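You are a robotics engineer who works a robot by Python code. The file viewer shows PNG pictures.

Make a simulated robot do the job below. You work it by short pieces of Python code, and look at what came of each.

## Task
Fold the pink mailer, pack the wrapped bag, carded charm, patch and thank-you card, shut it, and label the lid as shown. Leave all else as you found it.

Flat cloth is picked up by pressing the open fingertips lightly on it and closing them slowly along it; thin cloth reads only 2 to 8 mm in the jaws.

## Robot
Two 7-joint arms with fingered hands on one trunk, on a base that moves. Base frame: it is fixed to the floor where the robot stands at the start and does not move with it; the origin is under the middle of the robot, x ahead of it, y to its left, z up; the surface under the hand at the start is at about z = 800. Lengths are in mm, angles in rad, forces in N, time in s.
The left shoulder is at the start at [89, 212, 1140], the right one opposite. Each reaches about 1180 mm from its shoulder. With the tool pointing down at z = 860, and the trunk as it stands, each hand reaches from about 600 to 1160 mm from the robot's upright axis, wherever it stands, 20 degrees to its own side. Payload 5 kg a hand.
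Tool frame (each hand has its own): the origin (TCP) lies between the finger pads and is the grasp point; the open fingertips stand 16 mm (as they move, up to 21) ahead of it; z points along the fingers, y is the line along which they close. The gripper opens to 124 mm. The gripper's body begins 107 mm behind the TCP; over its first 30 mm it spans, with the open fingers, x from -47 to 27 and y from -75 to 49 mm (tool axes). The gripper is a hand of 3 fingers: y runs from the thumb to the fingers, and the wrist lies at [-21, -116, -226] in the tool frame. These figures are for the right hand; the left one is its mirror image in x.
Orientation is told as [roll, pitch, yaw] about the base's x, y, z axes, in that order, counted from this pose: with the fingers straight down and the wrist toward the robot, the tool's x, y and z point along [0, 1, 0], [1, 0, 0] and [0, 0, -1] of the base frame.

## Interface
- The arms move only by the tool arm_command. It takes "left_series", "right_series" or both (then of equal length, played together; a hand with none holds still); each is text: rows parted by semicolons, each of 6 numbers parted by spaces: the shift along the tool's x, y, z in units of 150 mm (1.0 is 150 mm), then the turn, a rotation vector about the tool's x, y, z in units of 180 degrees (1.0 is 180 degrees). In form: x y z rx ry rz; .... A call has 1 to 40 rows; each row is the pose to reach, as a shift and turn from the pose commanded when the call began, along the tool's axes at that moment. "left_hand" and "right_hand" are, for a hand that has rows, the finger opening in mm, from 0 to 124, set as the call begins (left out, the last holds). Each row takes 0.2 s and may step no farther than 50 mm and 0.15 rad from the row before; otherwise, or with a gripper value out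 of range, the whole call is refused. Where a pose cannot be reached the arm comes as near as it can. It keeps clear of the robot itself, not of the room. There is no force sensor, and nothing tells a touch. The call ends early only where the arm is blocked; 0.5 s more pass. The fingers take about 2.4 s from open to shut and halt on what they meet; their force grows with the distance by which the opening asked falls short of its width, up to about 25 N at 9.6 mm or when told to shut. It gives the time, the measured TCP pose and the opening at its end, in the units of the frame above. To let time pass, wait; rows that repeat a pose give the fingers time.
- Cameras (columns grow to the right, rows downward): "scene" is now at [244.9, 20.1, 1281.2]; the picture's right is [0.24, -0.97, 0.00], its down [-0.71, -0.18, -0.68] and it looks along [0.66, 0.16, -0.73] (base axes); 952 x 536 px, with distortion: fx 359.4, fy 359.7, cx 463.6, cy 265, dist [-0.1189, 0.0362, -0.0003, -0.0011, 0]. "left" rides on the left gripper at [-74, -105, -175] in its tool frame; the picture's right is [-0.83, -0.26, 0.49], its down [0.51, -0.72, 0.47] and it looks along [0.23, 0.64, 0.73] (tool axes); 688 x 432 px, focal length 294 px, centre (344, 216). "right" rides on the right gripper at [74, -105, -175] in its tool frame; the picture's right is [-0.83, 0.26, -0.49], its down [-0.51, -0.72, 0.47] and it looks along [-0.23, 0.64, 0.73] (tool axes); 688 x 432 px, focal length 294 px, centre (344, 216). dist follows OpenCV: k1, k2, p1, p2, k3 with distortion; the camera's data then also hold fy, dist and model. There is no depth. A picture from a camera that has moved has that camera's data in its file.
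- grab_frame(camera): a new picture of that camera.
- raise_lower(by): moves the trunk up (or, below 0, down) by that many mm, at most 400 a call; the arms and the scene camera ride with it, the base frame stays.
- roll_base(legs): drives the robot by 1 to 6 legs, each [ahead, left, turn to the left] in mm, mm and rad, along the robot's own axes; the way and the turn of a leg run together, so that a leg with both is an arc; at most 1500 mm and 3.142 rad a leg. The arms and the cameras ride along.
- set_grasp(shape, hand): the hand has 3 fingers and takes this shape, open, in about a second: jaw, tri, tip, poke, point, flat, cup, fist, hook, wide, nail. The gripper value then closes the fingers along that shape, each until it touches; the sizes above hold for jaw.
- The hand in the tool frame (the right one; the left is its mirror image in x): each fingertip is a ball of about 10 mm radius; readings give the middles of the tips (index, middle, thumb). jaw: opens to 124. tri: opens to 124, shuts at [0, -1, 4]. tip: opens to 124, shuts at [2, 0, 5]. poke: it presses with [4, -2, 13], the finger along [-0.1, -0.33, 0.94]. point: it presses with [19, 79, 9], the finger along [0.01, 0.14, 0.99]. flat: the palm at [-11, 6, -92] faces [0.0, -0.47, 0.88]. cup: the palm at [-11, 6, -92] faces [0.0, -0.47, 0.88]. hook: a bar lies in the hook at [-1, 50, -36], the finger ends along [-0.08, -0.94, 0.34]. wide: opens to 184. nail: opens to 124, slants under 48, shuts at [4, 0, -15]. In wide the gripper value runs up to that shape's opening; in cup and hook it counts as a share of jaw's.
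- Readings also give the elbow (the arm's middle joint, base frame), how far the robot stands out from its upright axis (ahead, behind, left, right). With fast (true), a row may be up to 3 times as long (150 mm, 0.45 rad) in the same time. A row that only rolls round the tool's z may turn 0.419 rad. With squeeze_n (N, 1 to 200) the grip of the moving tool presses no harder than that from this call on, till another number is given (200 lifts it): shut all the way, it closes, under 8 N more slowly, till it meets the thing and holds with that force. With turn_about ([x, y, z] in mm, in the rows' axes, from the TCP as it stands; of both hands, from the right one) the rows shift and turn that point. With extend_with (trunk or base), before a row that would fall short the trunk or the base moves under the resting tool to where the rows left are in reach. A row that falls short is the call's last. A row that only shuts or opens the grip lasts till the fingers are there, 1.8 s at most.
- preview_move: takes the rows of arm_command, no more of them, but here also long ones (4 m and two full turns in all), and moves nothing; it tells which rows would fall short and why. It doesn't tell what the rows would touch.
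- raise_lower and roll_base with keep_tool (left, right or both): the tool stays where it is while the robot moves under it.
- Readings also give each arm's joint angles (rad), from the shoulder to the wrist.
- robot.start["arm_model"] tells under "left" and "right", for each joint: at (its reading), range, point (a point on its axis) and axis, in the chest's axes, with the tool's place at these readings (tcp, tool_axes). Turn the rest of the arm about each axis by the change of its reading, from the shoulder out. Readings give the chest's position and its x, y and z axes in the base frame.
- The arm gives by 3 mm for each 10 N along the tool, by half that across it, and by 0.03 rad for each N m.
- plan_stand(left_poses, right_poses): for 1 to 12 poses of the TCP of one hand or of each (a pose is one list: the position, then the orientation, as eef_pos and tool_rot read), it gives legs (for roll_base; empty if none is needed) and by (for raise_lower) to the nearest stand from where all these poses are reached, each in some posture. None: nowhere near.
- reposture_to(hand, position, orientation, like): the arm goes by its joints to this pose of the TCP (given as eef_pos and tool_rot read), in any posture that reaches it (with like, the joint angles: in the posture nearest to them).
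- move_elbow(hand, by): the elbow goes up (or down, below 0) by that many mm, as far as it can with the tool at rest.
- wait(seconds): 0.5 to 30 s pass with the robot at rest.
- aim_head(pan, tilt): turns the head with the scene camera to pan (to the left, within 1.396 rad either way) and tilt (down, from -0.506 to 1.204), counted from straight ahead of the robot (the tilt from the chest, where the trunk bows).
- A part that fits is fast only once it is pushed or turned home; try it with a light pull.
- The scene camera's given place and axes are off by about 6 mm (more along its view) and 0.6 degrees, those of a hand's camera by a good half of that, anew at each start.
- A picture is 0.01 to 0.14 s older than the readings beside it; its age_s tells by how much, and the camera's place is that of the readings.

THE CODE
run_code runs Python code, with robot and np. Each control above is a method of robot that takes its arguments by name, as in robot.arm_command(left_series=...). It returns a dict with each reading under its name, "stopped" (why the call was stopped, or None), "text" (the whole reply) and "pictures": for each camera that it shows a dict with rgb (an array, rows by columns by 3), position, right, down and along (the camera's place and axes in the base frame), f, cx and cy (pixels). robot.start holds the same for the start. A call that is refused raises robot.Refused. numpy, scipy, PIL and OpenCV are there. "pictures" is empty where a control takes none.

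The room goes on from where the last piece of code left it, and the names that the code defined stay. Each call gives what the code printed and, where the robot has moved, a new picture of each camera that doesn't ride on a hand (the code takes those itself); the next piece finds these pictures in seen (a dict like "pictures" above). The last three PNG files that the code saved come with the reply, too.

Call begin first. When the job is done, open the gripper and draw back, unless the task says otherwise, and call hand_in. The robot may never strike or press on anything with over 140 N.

Request:
begin()

```text
The code runs in /workdir/runs/start0.
clock: 0.0
left_eef_pos: [747.5, 308.8, 974.9]
left_tool_rot: [0.001, -0.002, 0.0]
left_width: 123.4
left_shape: jaw
left_fingertips: [[-8.5, 70.9, 3.7], [15.6, 71.3, 5.1], [-0.4, -72.4, 1.6]]
left_joint angles: [1.351, 0.724, -0.293, 1.997, 0.752, -1.813, 0.506]
left_elbow: [371.4, 522.4, 901.0]
right_eef_pos: [632.5, -284.0, 1015.4]
right_tool_rot: [0.0, 0.0, 0.0]
right_width: 123.6
right_shape: jaw
right_fingertips: [[9.2, 70.9, 4.0], [-16.3, 71.6, 4.2], [-0.2, -71.9, 2.0]]
right_joint angles: [1.497, 1.066, -0.522, 2.285, -2.077, 1.731, -2.271]
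right_elbow: [302.9, -620.7, 1012.3]
trunk travel left (down, up): [-331.0, 232.0]
robot x, y, heading: [-0.9, 1.4, -0.001]
stands out: [844.0, 288.0, 616.0, 717.0]
chest position: [72.5, 0.1, 1149.8]
chest axes: [[0.834, 0.0, -0.5517], [0.0, 1.0, 0.0], [0.5517, 0.0, 0.834]]
head pan, tilt: [0.243, 0.819]
at 0 s; pictures: scene
```

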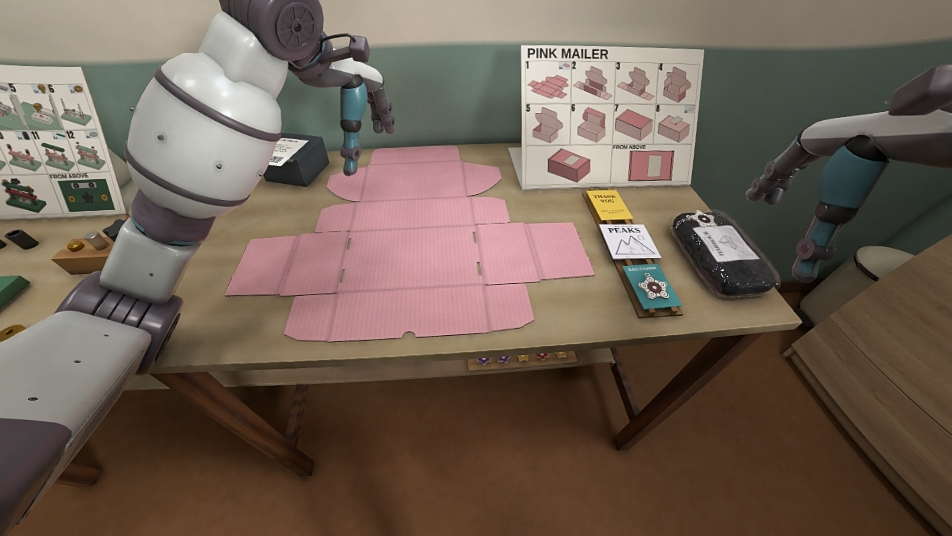

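```python
import numpy as np, cv2, os, json
from PIL import Image
print(robot.start.keys())
print(robot.start['arm_model'])
s=robot.start['pictures']['scene']
print({k:v for k,v in s.items() if k!='rgb'})
im=Image.fromarray(s['rgb'])
im.crop((510,35,715,200)).resize((1230,990),Image.LANCZOS).save('a.png')
for c in ['left','right']:
    r=robot.grab_frame(camera=c)
    p=r['pictures'][c]
    print({k:v for k,v in p.items() if k!='rgb'})
    Image.fromarray(p['rgb']).save(c+'.png')
```

```text
dict_keys(['stopped', 'text', 'clock', 'left_eef_pos', 'left_tool_rot', 'left_width', 'left_shape', 'left_fingertips', 'left_joint angles', 'left_elbow', 'right_eef_pos', 'right_tool_rot', 'right_width', 'right_shape', 'right_fingertips', 'right_joint angles', 'right_elbow', 'trunk travel left (down, up)', 'robot x, y, heading', 'stands out', 'chest position', 'chest axes', 'head pan, tilt', 'pictures', 'arm_model'])
{'left': {'at': [1.35054, 0.72344, -0.29339, 1.99735, 0.75294, -1.8127, 0.50702], 'range': [[-1.15192, 2.96706], [-0.40143, 2.56563], [-2.56563, 2.56563], [0.03491, 2.51327], [-2.86234, 2.86234], [-2.00713, 2.00713], [-3.00197, 3.00197]], 'point': [[20.0, 127.9, 0.0], [20.0, 211.7, 0.0], [125.0, 306.7, -23.5], [384.1, 520.7, -46.3], [422.1, 472.5, 86.0], [439.5, 331.0, 350.3], [491.3, 331.0, 331.9]], 'axis': [[0.0, -1.0, 0.0], [0.2185, 0.0, 0.9758], [-0.7314, -0.662, 0.1637], [0.5552, -0.7175, -0.4207], [-0.0579, 0.4712, -0.8801], [-0.1621, -0.8743, -0.4574], [-0.9425, 0.0, 0.3341]], 'slides': [False, False, False, False, False, False, False], 'tcp': [660.5, 309.6, 226.1], 'tool_axes': [[-0.0001, 1.0, -0.0002], [0.8341, 0.0002, 0.5516], [0.5516, -0.0001, -0.8341]]}, 'right': {'at': [1.49732, 1.06657, -0.52273, 2.28429, -2.07712, 1.73049, -2.27067], 'range': [[-1.15192,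 2.96706], [-0.40143, 2.56563], [-2.56563, 2.56563], [0.03491, 2.51327], [-2.86234, 2.86234], [-2.00713, 2.00713], [-3.00197, 3.00197]], 'point': [[20.0, -128.0, 0.0], [20.0, -211.7, 0.0], [89.1, -337.4, -5.1], [268.4, -621.9, 12.9], [302.1, -533.3, 123.7], [320.8, -306.5, 319.6], [372.6, -306.5, 301.2]], 'axis': [[0.0, -1.0, 0.0], [-0.0734, 0.0, -0.9973], [0.4818, -0.8756, -0.0355], [-0.72, -0.4186, 0.5535], [0.0623, 0.7554, 0.6523], [-0.2553, 0.6439, -0.7212], [0.9427, -0.0002, -0.3338]], 'slides': [False, False, False, False, False, False, False], 'tcp': [541.8, -285.2, 195.4], 'tool_axes': [[0.0001, 1.0, -0.0003], [0.8339, 0.0001, 0.552], [0.552, -0.0003, -0.8339]]}}
{'position': array([ 244.9,   20.1, 1281.2]), 'right': array([ 0.2405, -0.9706,  0.    ]), 'down': array([-0.7093, -0.1758, -0.6827]), 'along': array([ 0.6626,  0.1642, -0.7307]), 'f': 359.4, 'cx': 463.6, 'cy': 265.0, 'fy': 359.7, 'dist': array([-0.1189,  0.0362, -0.0003, -0.0011,  0.    ]), 'model': 'radial', 'age_s': 0.081}
{'position': array([ 644.4,  235.9, 1149.1]), 'right': array([-0.261 , -0.8303, -0.4924]), 'down': array([-0.7206,  0.5069, -0.473 ]), 'along': array([ 0.6423,  0.2314, -0.7307]), 'f': 293.9, 'cx': 344.0, 'cy': 216.0, 'age_s': 0.081}
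{'position': array([ 525.9, -212.3, 1188.9]), 'right': array([ 0.261 , -0.8299,  0.4931]), 'down': array([-0.7208, -0.5074, -0.4723]), 'along': array([ 0.6422, -0.2321, -0.7306]), 'f': 293.9, 'cx': 344.0, 'cy': 216.0, 'age_s': 0.094}
at 0 s; pictures: a.png, left.png, right.png
```

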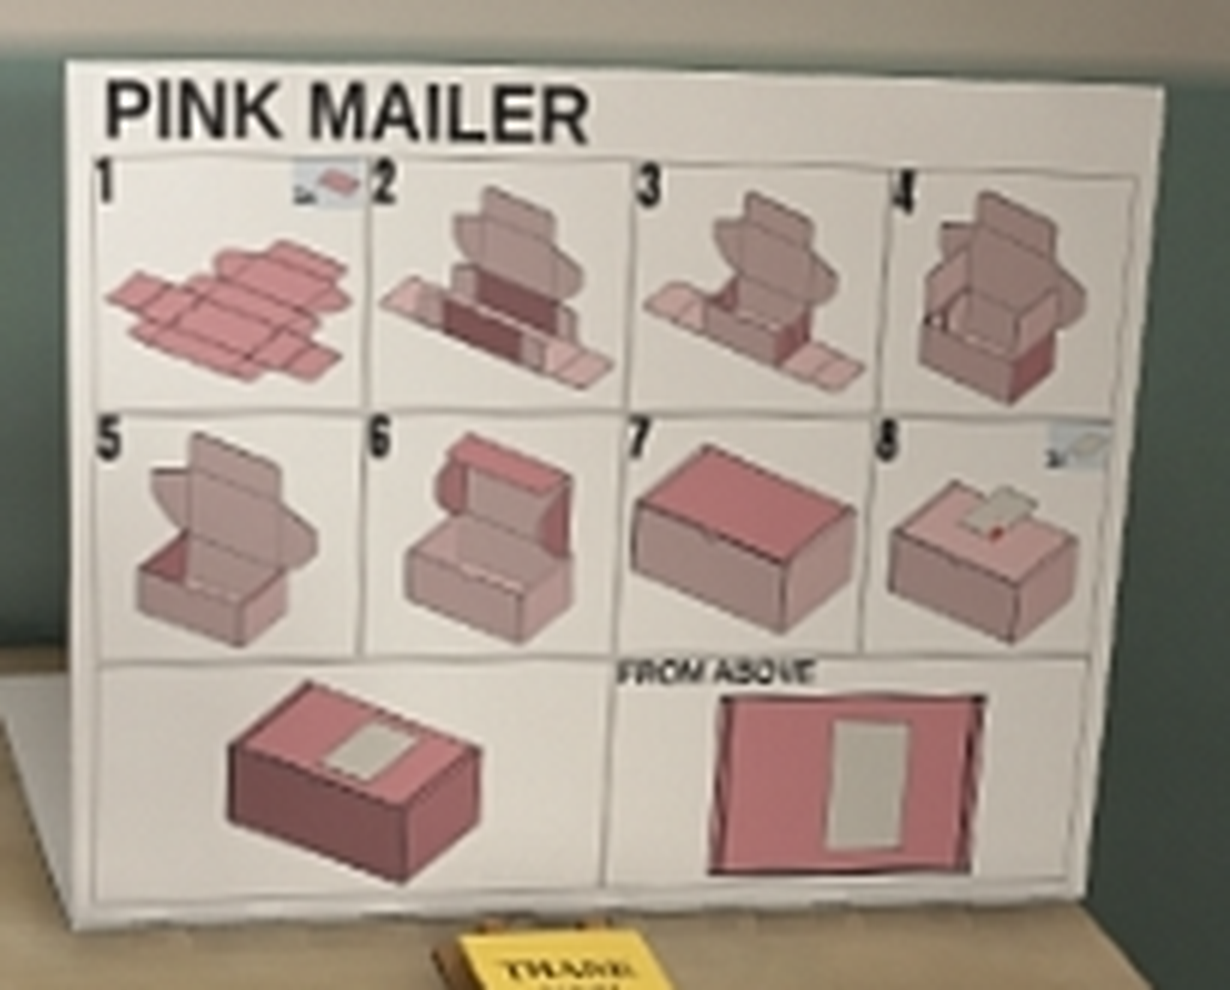

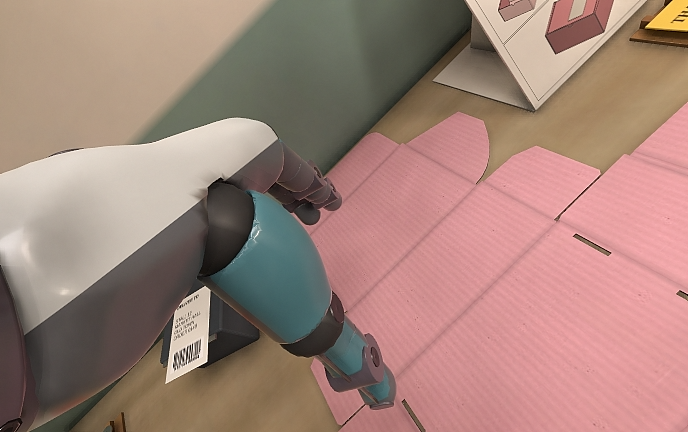

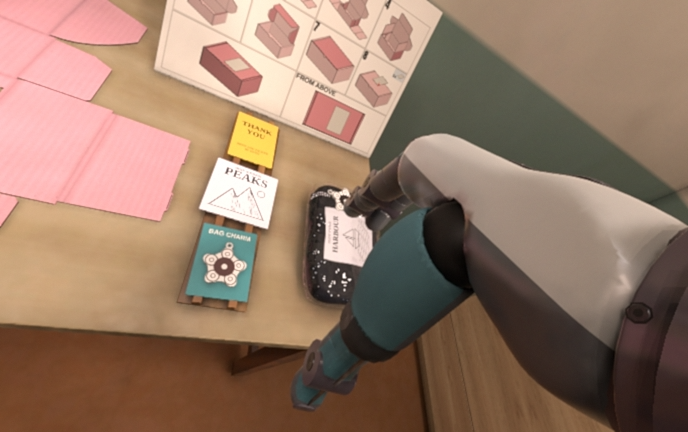

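```python
helper = r'''
import numpy as np, cv2, os, json
from PIL import Image, ImageDraw
from scipy.spatial.transform import Rotation as Ro, Slerp
np.set_printoptions(precision=1,suppress=True,linewidth=160)
R0=np.array([[0,1,0],[1,0,0],[0,0,-1.]]).T
def rpy2R(r): return Ro.from_euler('xyz',r).as_matrix()@R0
def R2rpy(R): return Ro.from_matrix(R@R0.T).as_euler('xyz')
def Kd(p):
    K=np.array([[p['f'],0,p['cx']],[0,p.get('fy',p['f']),p['cy']],[0,0,1.]])
    d=np.array(p.get('dist',np.zeros(5)),float)
    return K,d
def camR(p): return np.array([p['right'],p['down'],p['along']],float).T
def ray(p,uv):
    K,d=Kd(p)
    uv=np.array(uv,float).reshape(-1,1,2)
    n=cv2.undistortPointsIter(uv,K,d,None,None,(cv2.TERM_CRITERIA_COUNT|cv2.TERM_CRITERIA_EPS,50,1e-9)).reshape(-1,2)
    v=np.c_[n,np.ones(len(n))]@camR(p).T
    return v/np.linalg.norm(v,axis=1,keepdims=True)
def bp(p,uv,z=800.):
    v=ray(p,uv);o=np.array(p['position'],float)
    t=(z-o[2])/v[:,2]
    return np.squeeze(o+v*t[:,None])
def bpl(p,uv,n,d):
    v=ray(p,uv);o=np.array(p['position'],float);n=np.array(n,float)
    t=(d-o@n)/(v@n)
    return np.squeeze(o+v*t[:,None])
def proj(p,X):
    K,d=Kd(p)
    X=np.array(X,float).reshape(-1,3)
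    c=(X-np.array(p['position']))@camR(p)
    uv,_=cv2.projectPoints(c.reshape(-1,1,3),np.zeros(3),np.zeros(3),K,d)
    return np.squeeze(uv.reshape(-1,2))
def tri(obs):
    A=np.zeros((3,3));b=np.zeros(3)
    for p,uv in obs:
        v=ray(p,uv)[0];M=np.eye(3)-np.outer(v,v);A+=M;b+=M@np.array(p['position'])
    X=np.linalg.solve(A,b)
    return X,[float(np.round(np.linalg.norm(proj(p,X)-np.array(uv)),1)) for p,uv in obs]
def crop(p,box,name,s=4,grid=20):
    im=Image.fromarray(p['rgb'] if isinstance(p,dict) else p).crop(box)
    im=im.resize((int(im.width*s),int(im.height*s)),Image.BICUBIC)
    if grid:
        d=ImageDraw.Draw(im)
        for x in range((box[0]//grid+1)*grid,box[2],grid):
            X=(x-box[0]+.5)*s; d.line([(X,0),(X,8)],fill=(255,255,0)); d.text((X+2,8),str(x),fill=(255,255,0))
        for y in range((box[1]//grid+1)*grid,box[3],grid):
            Y=(y-box[1]+.5)*s; d.line([(0,Y),(8,Y)],fill=(255,255,0)); d.text((10,Y-5),str(y),fill=(255,255,0))
    im.save(name)
def ortho(p,x0,x1,y0,y1,z=800.,s=2,name=None,grid=50):
    # picture: up = +x, left = +y
    xs=x1-(np.arange(int((x1-x0)*s))+.5)/s; ys=y1-(np.arange(int((y1-y0)*s))+.5)/s
    Y,X=np.meshgrid(ys,xs)
    P=np.stack([X,Y,np.full_like(X,z)],-1).reshape(-1,3)
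    c=(P-np.array(p['position']))@camR(p)
    K,d=Kd(p)
    zz=np.maximum(c[:,2],1e-3)
    a=c[:,0]/zz;b=c[:,1]/zz;r2=a*a+b*b
    k=1+d[0]*r2+d[1]*r2*r2+d[4]*r2**3
    u=a*k+2*d[2]*a*b+d[3]*(r2+2*a*a);v=b*k+d[2]*(r2+2*b*b)+2*d[3]*a*b
    u=(u*K[0,0]+K[0,2]).reshape(X.shape).astype('f4');v=(v*K[1,1]+K[1,2]).reshape(X.shape).astype('f4')
    out=cv2.remap(p['rgb'],u,v,cv2.INTER_CUBIC)
    im=Image.fromarray(out)
    if grid:
        dr=ImageDraw.Draw(im,'RGBA')
        for x in range(int(np.ceil(x0/grid)*grid),int(x1),grid):
            V=(x1-x)*s;dr.line([(0,V),(im.width,V)],fill=(0,0,255,50));dr.text((2,V),str(x),fill=(0,0,255,255))
        for y in range(int(np.ceil(y0/grid)*grid),int(y1),grid):
            U=(y1-y)*s;dr.line([(U,0),(U,im.height)],fill=(0,0,255,50));dr.text((U+2,2),str(y),fill=(0,0,255,255))
    if name: im.save(name)
    return out
def grab(c,name=None,s=1):
    r=robot.grab_frame(camera=c);p=r['pictures'][c]
    if name:
        im=Image.fromarray(p['rgb'])
        if s!=1: im=im.resize((int(im.width*s),int(im.height*s)),Image.BICUBIC)
        im.save(name)
    return p
'''
open('helper.py','w').write(helper); exec(helper)
S0=robot.start['pictures']['scene']
L0=grab('left');Rr0=grab('right')
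ortho(S0,450,1100,-400,650,800,1.4,'a.png')
ortho(L0,450,1100,-400,650,800,1.4,'b.png')
ortho(Rr0,450,1100,-400,650,800,1.4,'c.png')
```

```text
at 0 s; pictures: a.png, b.png, c.png
```

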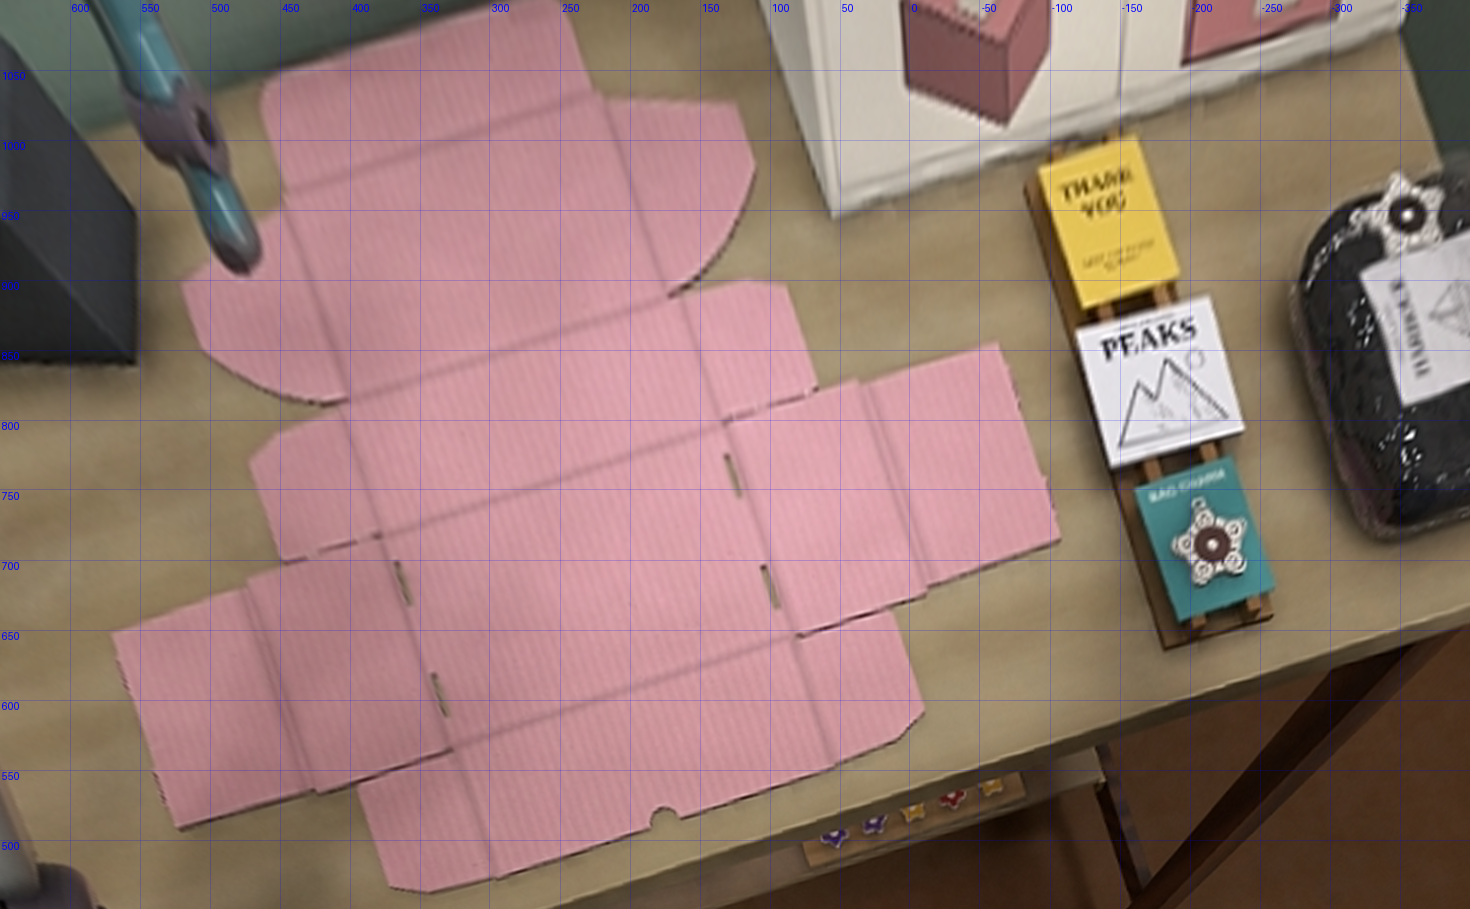

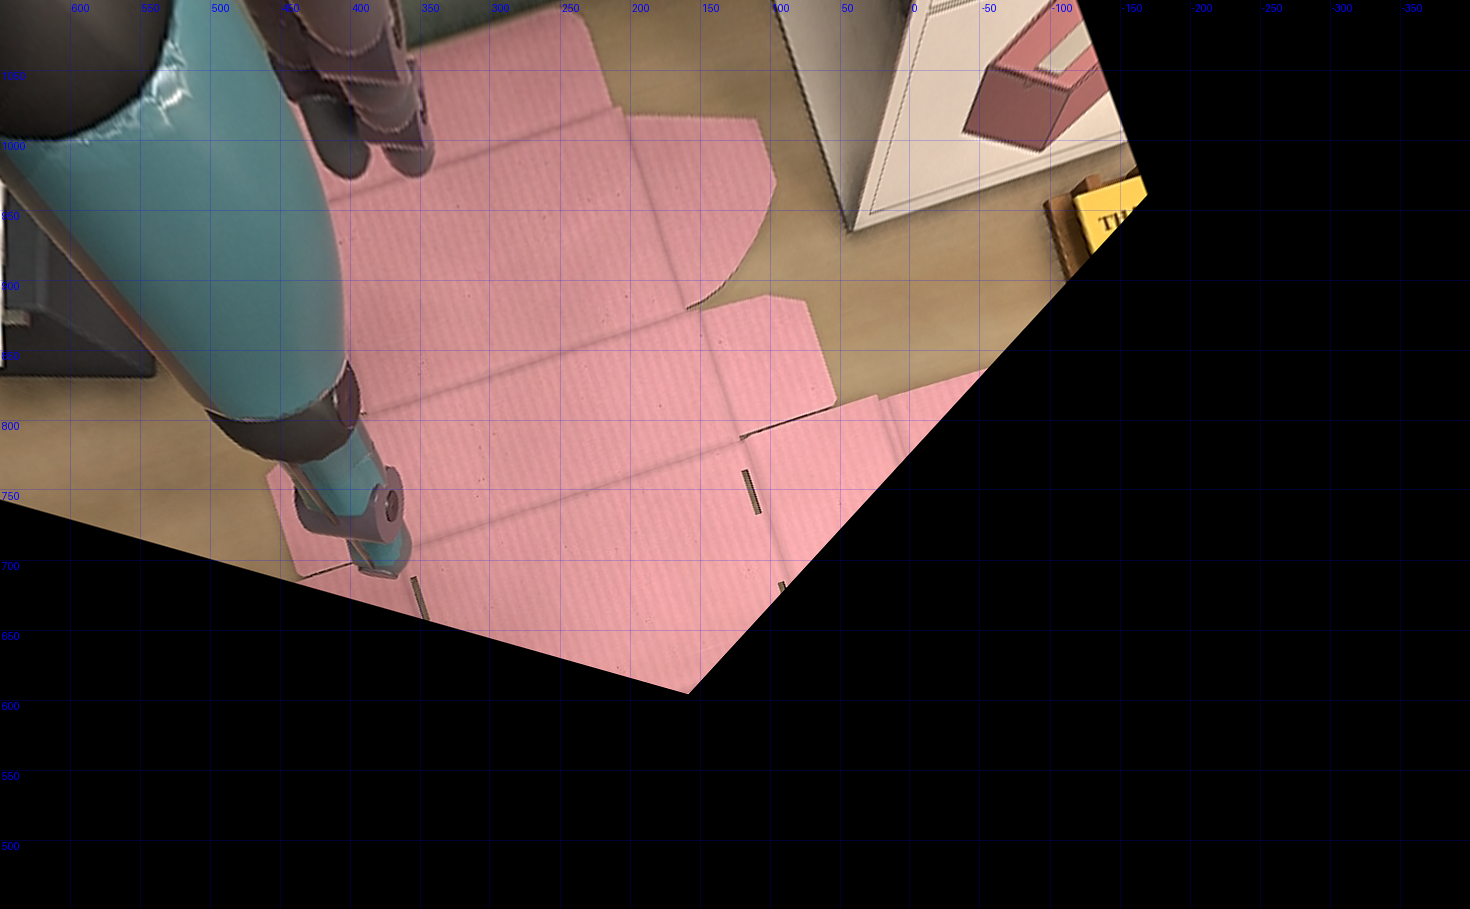

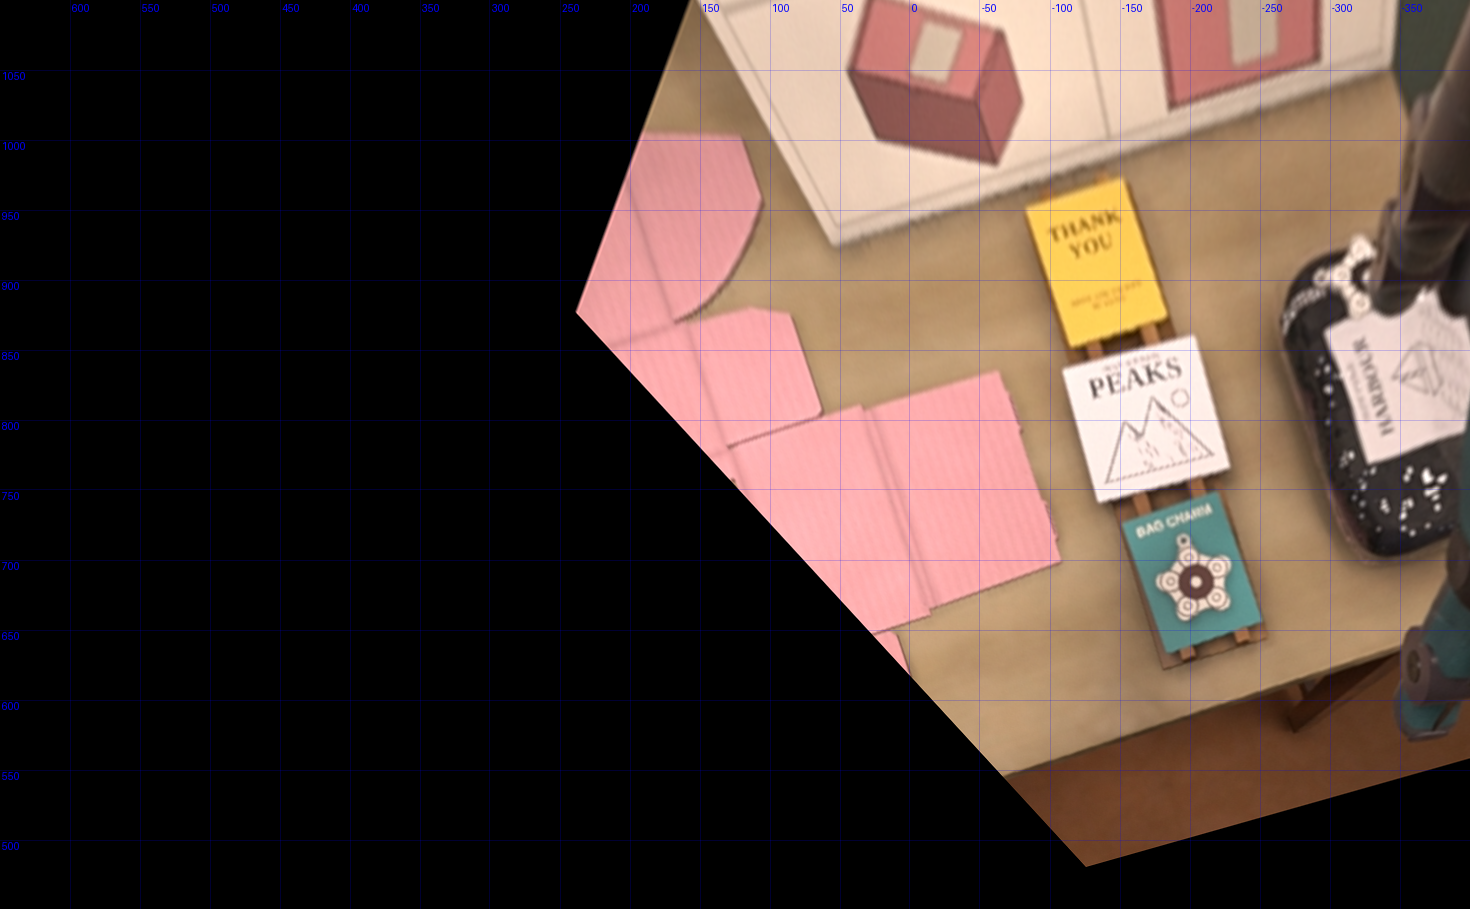

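```python
r=robot.aim_head(pan=0.9,tilt=0.7); print(r['text'])
p=grab('scene','a.png')
r=robot.aim_head(pan=-0.4,tilt=0.7)
p=grab('scene','b.png')
r=robot.aim_head(pan=0.3,tilt=0.82)
```

```text
clock: 1.4
left_eef_pos: [747.5, 308.7, 974.9]
left_tool_rot: [0.001, -0.002, 0.0]
left_width: 123.4
left_shape: jaw
left_fingertips: [[-8.5, 70.9, 3.7], [15.6, 71.3, 5.1], [-0.4, -72.4, 1.6]]
left_joint angles: [1.351, 0.724, -0.293, 1.997, 0.752, -1.813, 0.506]
left_elbow: [371.4, 522.4, 901.0]
right_eef_pos: [632.5, -284.0, 1015.4]
right_tool_rot: [0.0, 0.0, 0.0]
right_width: 123.7
right_shape: jaw
right_fingertips: [[9.2, 70.9, 4.0], [-16.3, 71.6, 4.2], [-0.2, -71.9, 2.0]]
right_joint angles: [1.497, 1.066, -0.522, 2.285, -2.077, 1.731, -2.271]
right_elbow: [302.9, -620.7, 1012.3]
trunk travel left (down, up): [-331.0, 232.0]
robot x, y, heading: [-0.9, 1.4, -0.001]
stands out: [844.0, 288.0, 616.0, 717.0]
chest position: [72.5, 0.1, 1149.8]
chest axes: [[0.834, 0.0, -0.5517], [0.0, 1.0, 0.0], [0.5517, 0.0, 0.834]]
head pan, tilt: [0.901, 0.7]
at 5 s; pictures: scene, a.png, b.png
```

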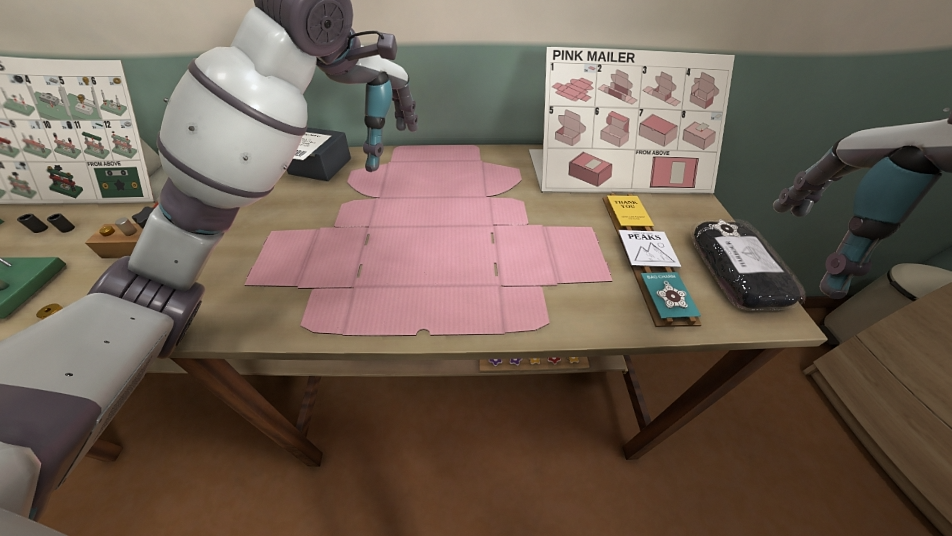

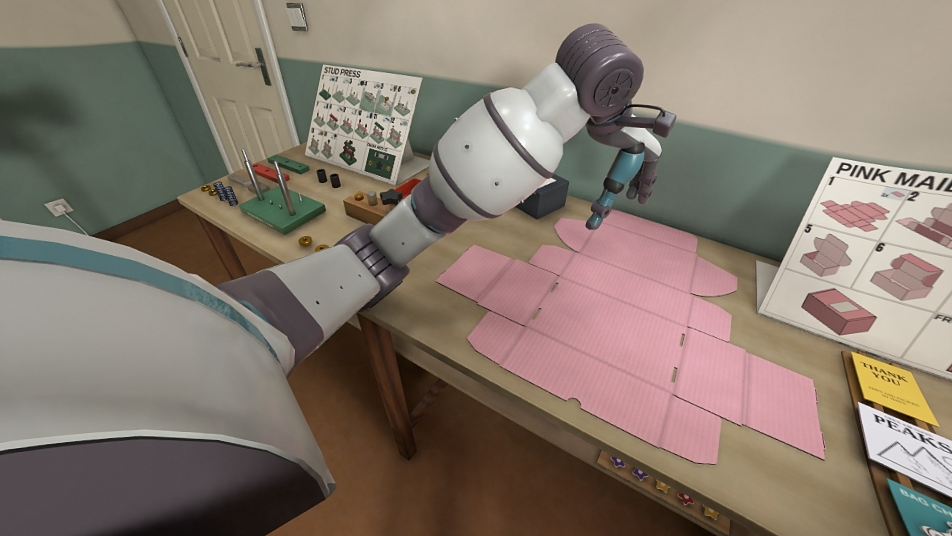

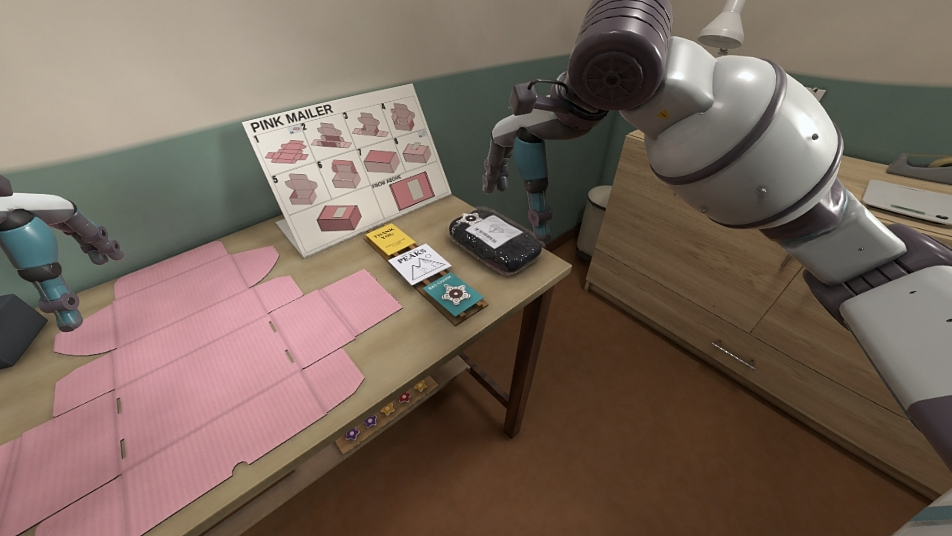

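```python
helper2 = r'''
TH=0.31
RW=Ro.from_euler('z',TH).as_matrix()   # work -> base
def toW(p):
    q=dict(p)
    for k in ['position','right','down','along']: q[k]=RW.T@np.array(p[k],float)
    return q
def grab(c,name=None,s=1):
    r=robot.grab_frame(camera=c);p=toW(r['pictures'][c])
    if name:
        im=Image.fromarray(p['rgb'])
        if s!=1: im=im.resize((int(im.width*s),int(im.height*s)),Image.BICUBIC)
        im.save(name)
    return p
ST={'r':None}
CMD={}
def meas(h,r=None):
    r=r or ST['r']
    return RW.T@np.array(r[h+'_eef_pos'],float), RW.T@rpy2R(r[h+'_tool_rot'])
def upd(r,sync=()):
    ST['r']=r
    for h in sync: CMD[h]=meas(h)
    return r
def sync(*hs):
    for h in (hs or ('left','right')): CMD[h]=meas(h)
def tips(h):
    p,R=meas(h); return p+np.array(ST['r'][h+'_fingertips'])@R.T
def show(hs=('left','right')):
    r=ST['r']
    for h in hs:
        p,R=meas(h);c=CMD[h]
        e=Ro.from_matrix(R@c[1].T).as_rotvec()
        print(h,'p',p,'rpy',np.degrees(R2rpy(R)),'err',p-c[0],np.degrees(e),'w',r[h+'_width'],'elb',RW.T@np.array(r[h+'_elbow']),'q',r[h+'_joint angles'])
    if r.get('stopped'): print('STOPPED',r['stopped'])
def D(roll=0,pitch=0,yaw=0): return rpy2R(np.radians([roll,pitch,yaw]))
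def interp(start,wps,step,astep):
    out=[];p0,R0_=start
    for p1,R1 in wps:
        p1=np.array(p1,float)
        rv=Ro.from_matrix(R0_.T@R1).as_rotvec()
        n=int(max(1,np.ceil(np.linalg.norm(p1-p0)/step-1e-6),np.ceil(np.linalg.norm(rv)/astep-1e-6)))
        for i in range(1,n+1): out.append((p0+(p1-p0)*i/n,R0_@Ro.from_rotvec(rv*i/n).as_matrix()))
        p0,R0_=p1,R1
    return out
def rows(start,poses):
    p0,R0_=start
    return '; '.join(' '.join('%.5f'%v for v in np.r_[R0_.T@(p-p0)/150,Ro.from_matrix(R0_.T@R).as_rotvec()/np.pi]) for p,R in poses)
def play(seq,hand={},**kw):
    n=max(len(v) for v in seq.values())
    seq={h:v+[v[-1]]*(n-len(v)) for h,v in seq.items()}
    for i in range(0,n,40):
        a={}
        for h,v in seq.items():
            a[h+'_series']=rows(CMD[h],v[i:i+40])
            if i==0 and hand.get(h) is not None: a[h+'_hand']=float(hand[h])
        r=robot.arm_command(**a,**kw);upd(r)
        for h,v in seq.items(): CMD[h]=v[i:i+40][-1]
        if r['stopped']:
            print('STOPPED:',r['stopped']); print(r['text'][:400]); sync(*seq.keys()); return False
    return True
def path(h,wps,step=30,astep=0.12,w=None,**kw):
    wps=[(p if p is not None else CMD[h][0],R if R is not None else CMD[h][1]) for p,R in wps]
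    return play({h:interp(CMD[h],wps,step,astep)},{h:w},**kw)
def go(h,p=None,R=None,step=30,astep=0.12,w=None,**kw): return path(h,[(p,R)],step,astep,w,**kw)
def rel(h,d,**kw): return go(h,CMD[h][0]+np.array(d,float),**kw)
def grip(h,w,n=1,**kw): return play({h:[CMD[h]]*n},{h:w},**kw)
def prev(h,wps,step=100,astep=0.4):
    ps=interp(CMD[h],wps,step,astep)
    r=robot.preview_move(**{h+'_series':rows(CMD[h],ps)})
    return r['text']
def shape(h,s): return upd(robot.set_grasp(shape=s,hand=h))
'''
open('helper2.py','w').write(helper2); exec(helper2)
r=robot.roll_base(legs=[[0,0,0.31]]); upd(r); sync(); print(r['text']); show()
upd(robot.aim_head(pan=0,tilt=0.8))
S1=grab('scene')
ortho(S1,480,1180,-600,500,800,1.3,'a.png')
```

```text
clock: 6.0
left_eef_pos: [617.3, 524.8, 974.2]
left_tool_rot: [-0.007, -0.002, 0.312]
left_width: 123.4
left_shape: jaw
left_fingertips: [[-8.5, 70.9, 3.7], [15.6, 71.3, 5.1], [-0.4, -72.4, 1.6]]
left_joint angles: [1.347, 0.724, -0.29, 1.998, 0.756, -1.81, 0.508]
left_elbow: [188.4, 610.1, 901.2]
right_eef_pos: [689.2, -75.7, 1015.1]
right_tool_rot: [-0.007, 0.003, 0.312]
right_width: 123.7
right_shape: jaw
right_fingertips: [[9.2, 70.9, 4.0], [-16.3, 71.6, 4.2], [-0.2, -71.9, 2.0]]
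right_joint angles: [1.501, 1.065, -0.525, 2.283, -2.079, 1.735, -2.271]
right_elbow: [482.7, -498.0, 1013.1]
trunk travel left (down, up): [-331.0, 232.0]
robot x, y, heading: [2.5, 0.3, 0.307]
stands out: [844.0, 288.0, 617.0, 715.0]
chest position: [68.3, 22.7, 1150.1]
chest axes: [[0.7943, 0.2542, -0.5518], [-0.3056, 0.9521, -0.0013], [0.5251, 0.1697, 0.8339]]
head pan, tilt: [0.302, 0.82]
left p [748.  311.5 974.2] rpy [-0.4 -0.1  0.1] err [0. 0. 0.] [0. 0. 0.] w 123.4 elb [365.5 523.5 901.2] q [1.347, 0.724, -0.29, 1.998, 0.756, -1.81, 0.508]
right p [ 633.3 -282.3 1015.1] rpy [-0.4  0.2  0.1] err [0. 0. 0.] [0. 0. 0.] w 123.7 elb [ 307.8 -621.5 1013.1] q [1.501, 1.065, -0.525, 2.283, -2.079, 1.735, -2.271]
at 7 s; pictures: scene, a.png
```

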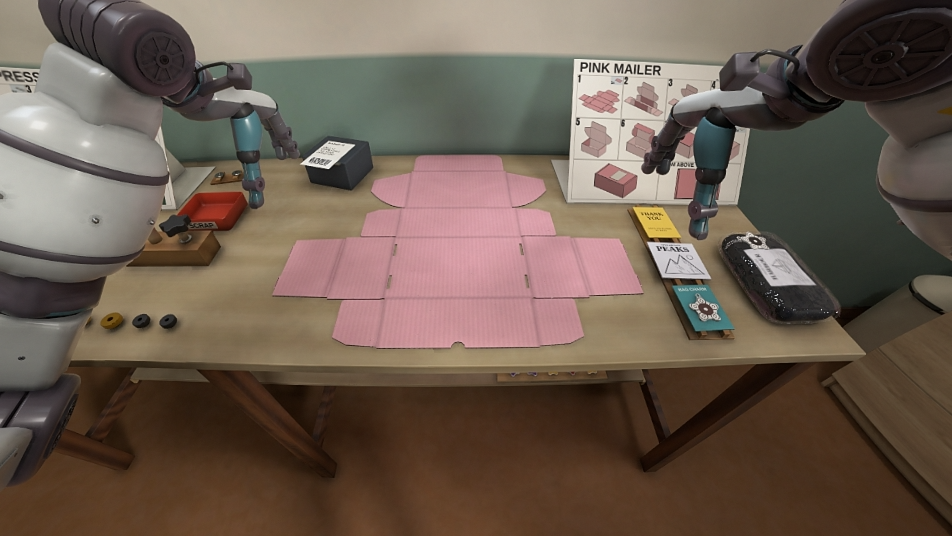

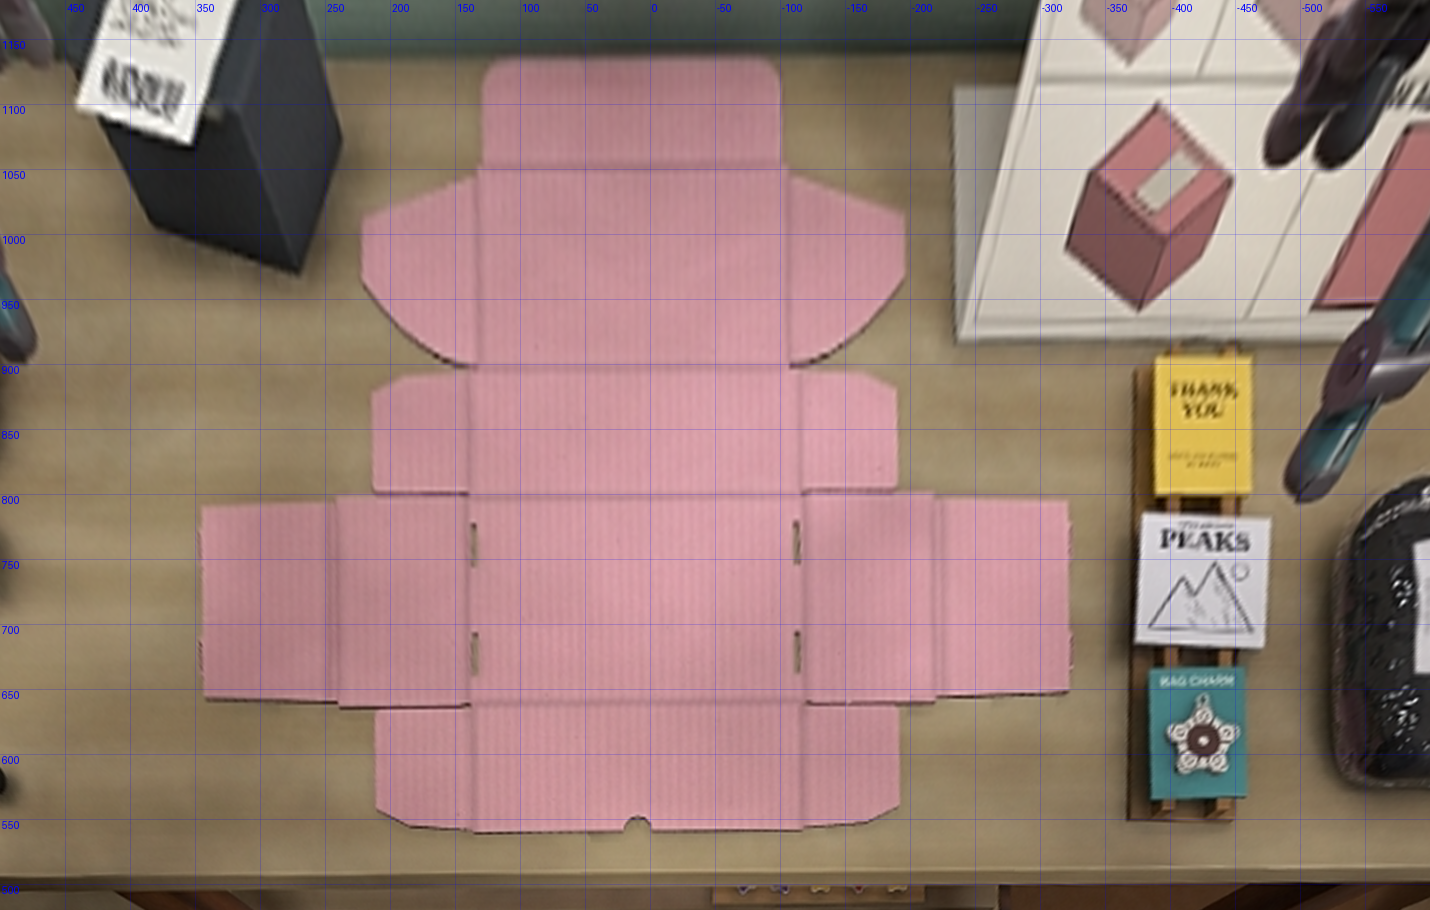

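```python
print(prev('right',[([780,-400,1090],D(0,-25,0))]))
go('right',[780,-430,1090],D(0,-25,5)); show(['right'])
p=grab('right','a.png',2)
```

```text
every row is in reach
right fingertips at the last pose, as now bent (base frame): [[925.0, -118.0, 1116.0], [934.0, -141.0, 1115.0], [803.0, -165.0, 1057.0]]
right p [ 781.8 -430.5 1091. ] rpy [  0.1 -24.8   4.9] err [ 1.8 -0.5  1. ] [ 0.   0.3 -0.1] w 123.8 elb [ 244.5 -652.2 1033.1] q [1.368, 1.201, -0.361, 1.972, -2.14, 1.115, -2.655]
at 9 s; pictures: scene, a.png
```

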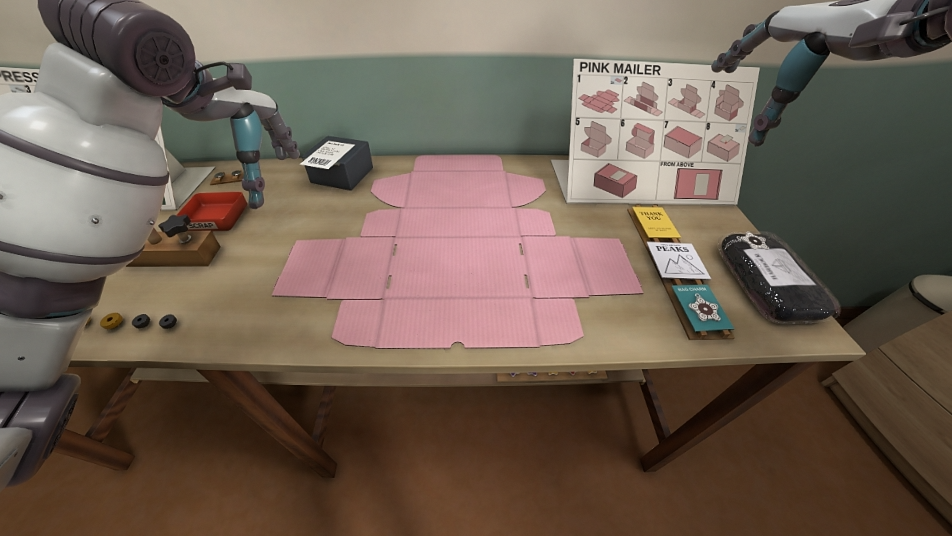

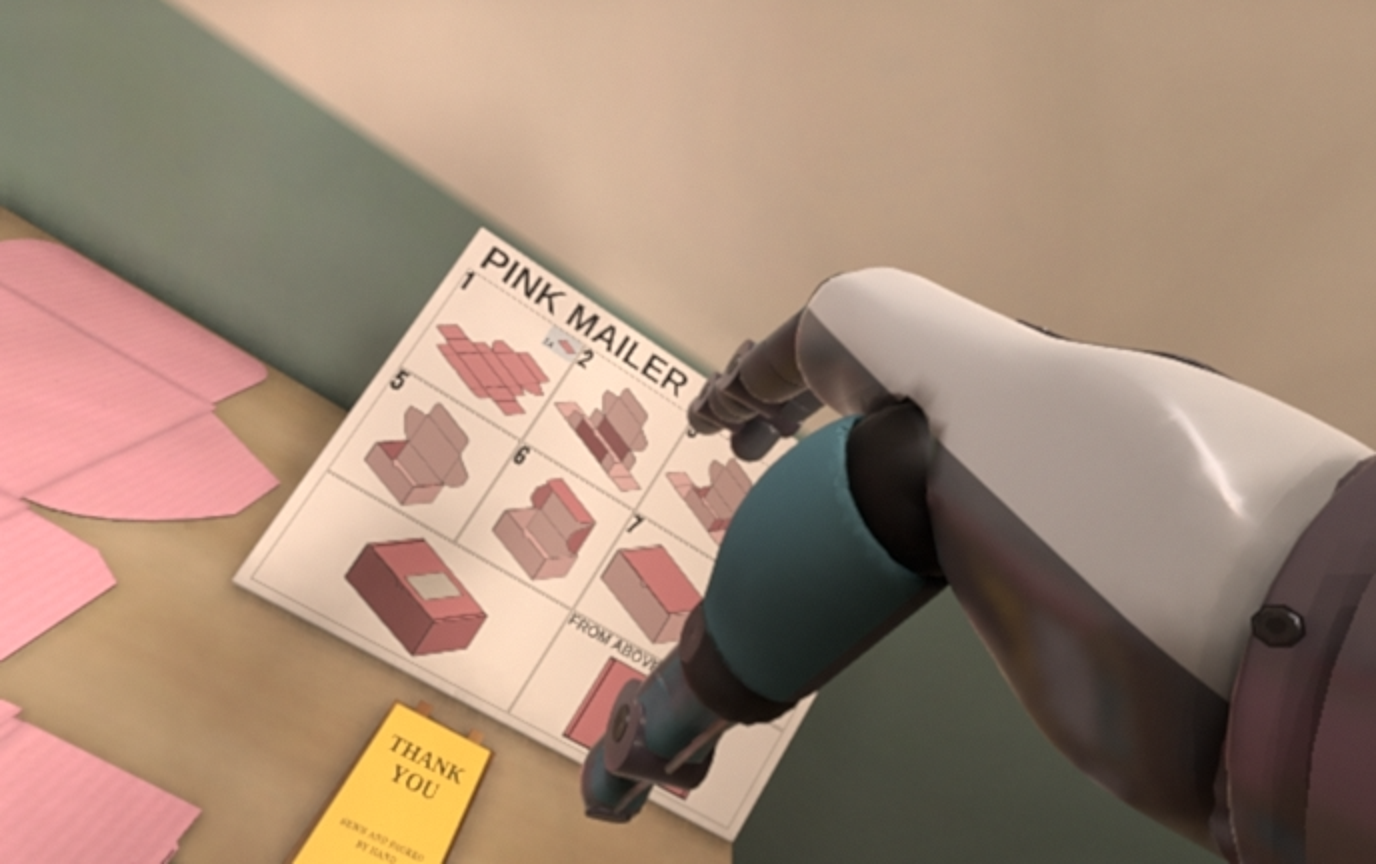

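```python
go('right',[800,-590,1030],D(0,-25,0)); show(['right'])
p1=grab('right','a.png',2)
S2=grab('scene')
crop(S2,(560,50,770,215),'b.png',6)
```

```text
right p [ 800.5 -592.  1027.8] rpy [  0.5 -25.1  -0.4] err [ 0.5 -2.  -2.2] [ 0.4 -0.1 -0.2] w 123.8 elb [ 179.3 -677.  1060.1] q [1.127, 1.353, -0.284, 1.731, -2.0, 0.81, -2.827]
at 11 s; pictures: scene, a.png, b.png
```

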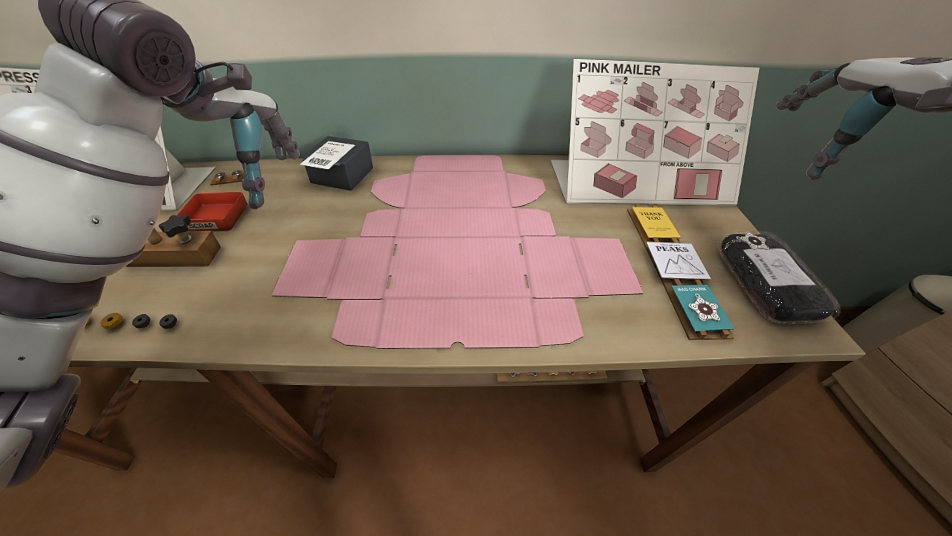

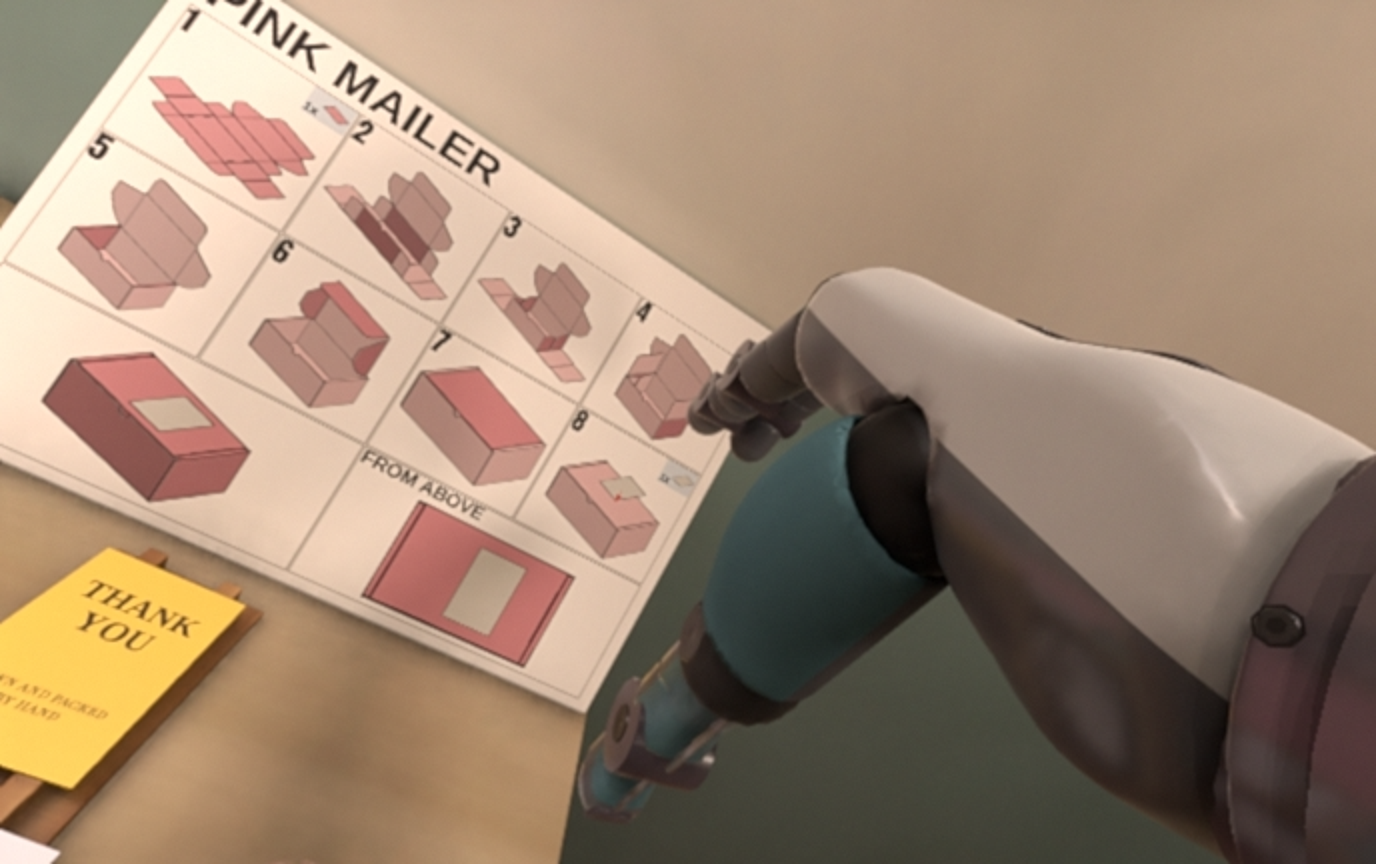

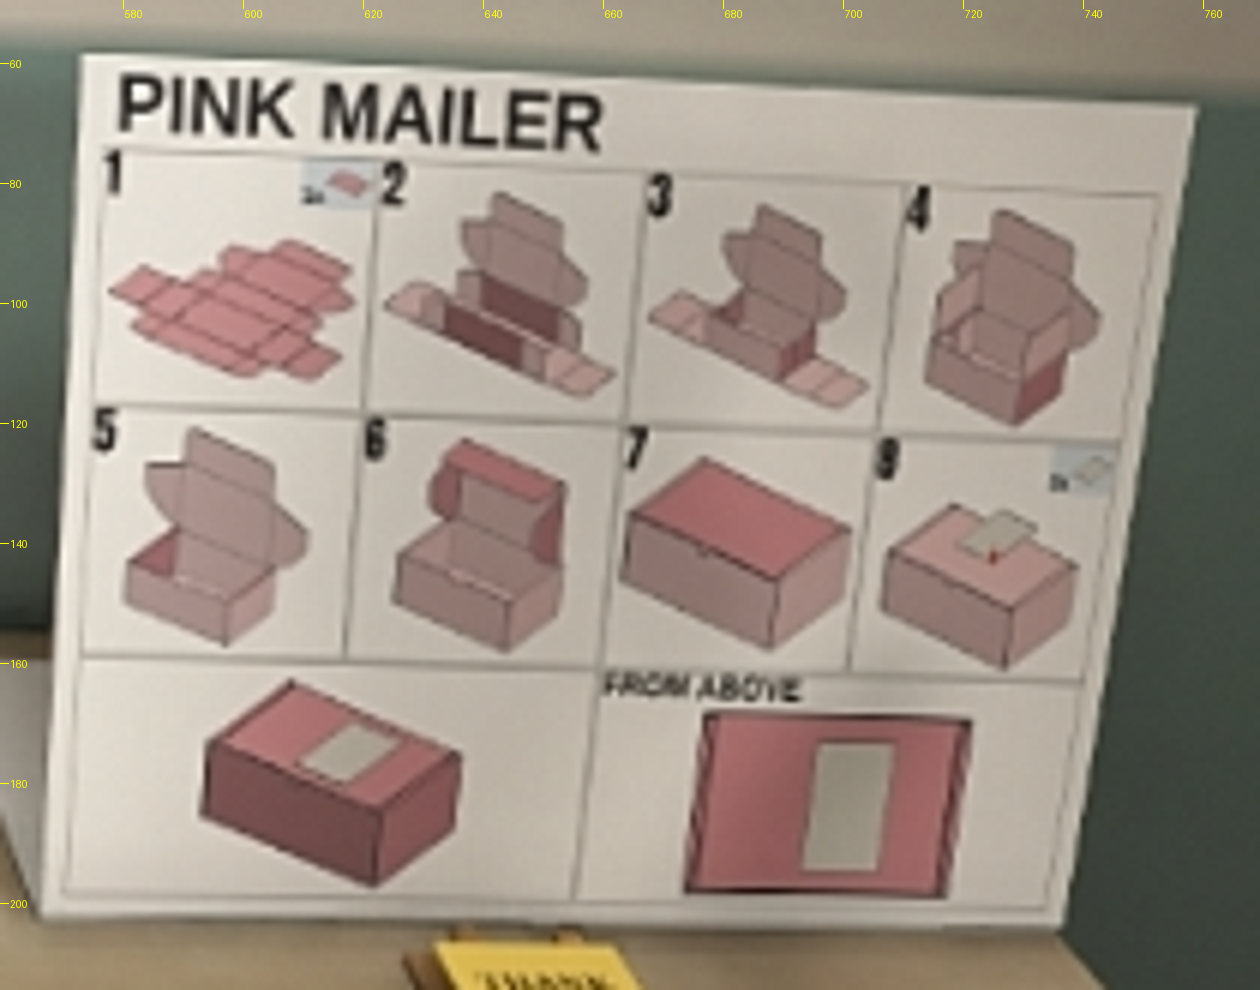

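```python
H=cv2.getPerspectiveTransform(np.float32([[419,501],[574,574],[523,665],[363,596]]),np.float32([[-131,81],[131,81],[131,-81],[-131,-81]]))
print(cv2.perspectiveTransform(np.float32([[[481,548],[525,568],[489,634],[444,615]]]),H))
H2=cv2.getPerspectiveTransform(np.float32([[419,501],[574,574],[523,665],[363,596]])/2,np.float32([[100,100],[886,100],[886,586],[100,586]]))
Image.fromarray(cv2.warpPerspective(p1['rgb'],H2,(986,686),flags=cv2.INTER_CUBIC)).save('c.png')
SHEET=p1
path('right',[([720,-480,1020],D(0,0,0)),([690,-420,930],D(0,0,0))]); show(['right'])
R1=grab('right','a.png',2)
go('right',[640,-250,890],D(0,0,0)); show(['right'])
R2=grab('right','b.png',2)
```

```text
[[[-16.   56.4]
  [ 58.4  57. ]
  [ 60.4 -58.2]
  [-13.9 -59.1]]]
right p [ 691.6 -421.1  929.4] rpy [-0.1 -0.1 -0.2] err [ 1.6 -1.1 -0.6] [-0.1 -0.1 -0.2] w 123.8 elb [ 210.  -664.5 1031.6] q [1.234, 1.265, -0.464, 2.054, -2.072, 1.333, -2.52]
right p [ 637.9 -251.5  889. ] rpy [-0.1 -0.1 -0.2] err [-2.1 -1.5 -1. ] [-0.1 -0.1 -0.2] w 123.8 elb [ 278.7 -607.7  955.5] q [1.272, 1.023, -0.611, 2.314, -2.335, 1.592, -2.215]
at 15 s; pictures: scene, c.png, a.png, b.png
```

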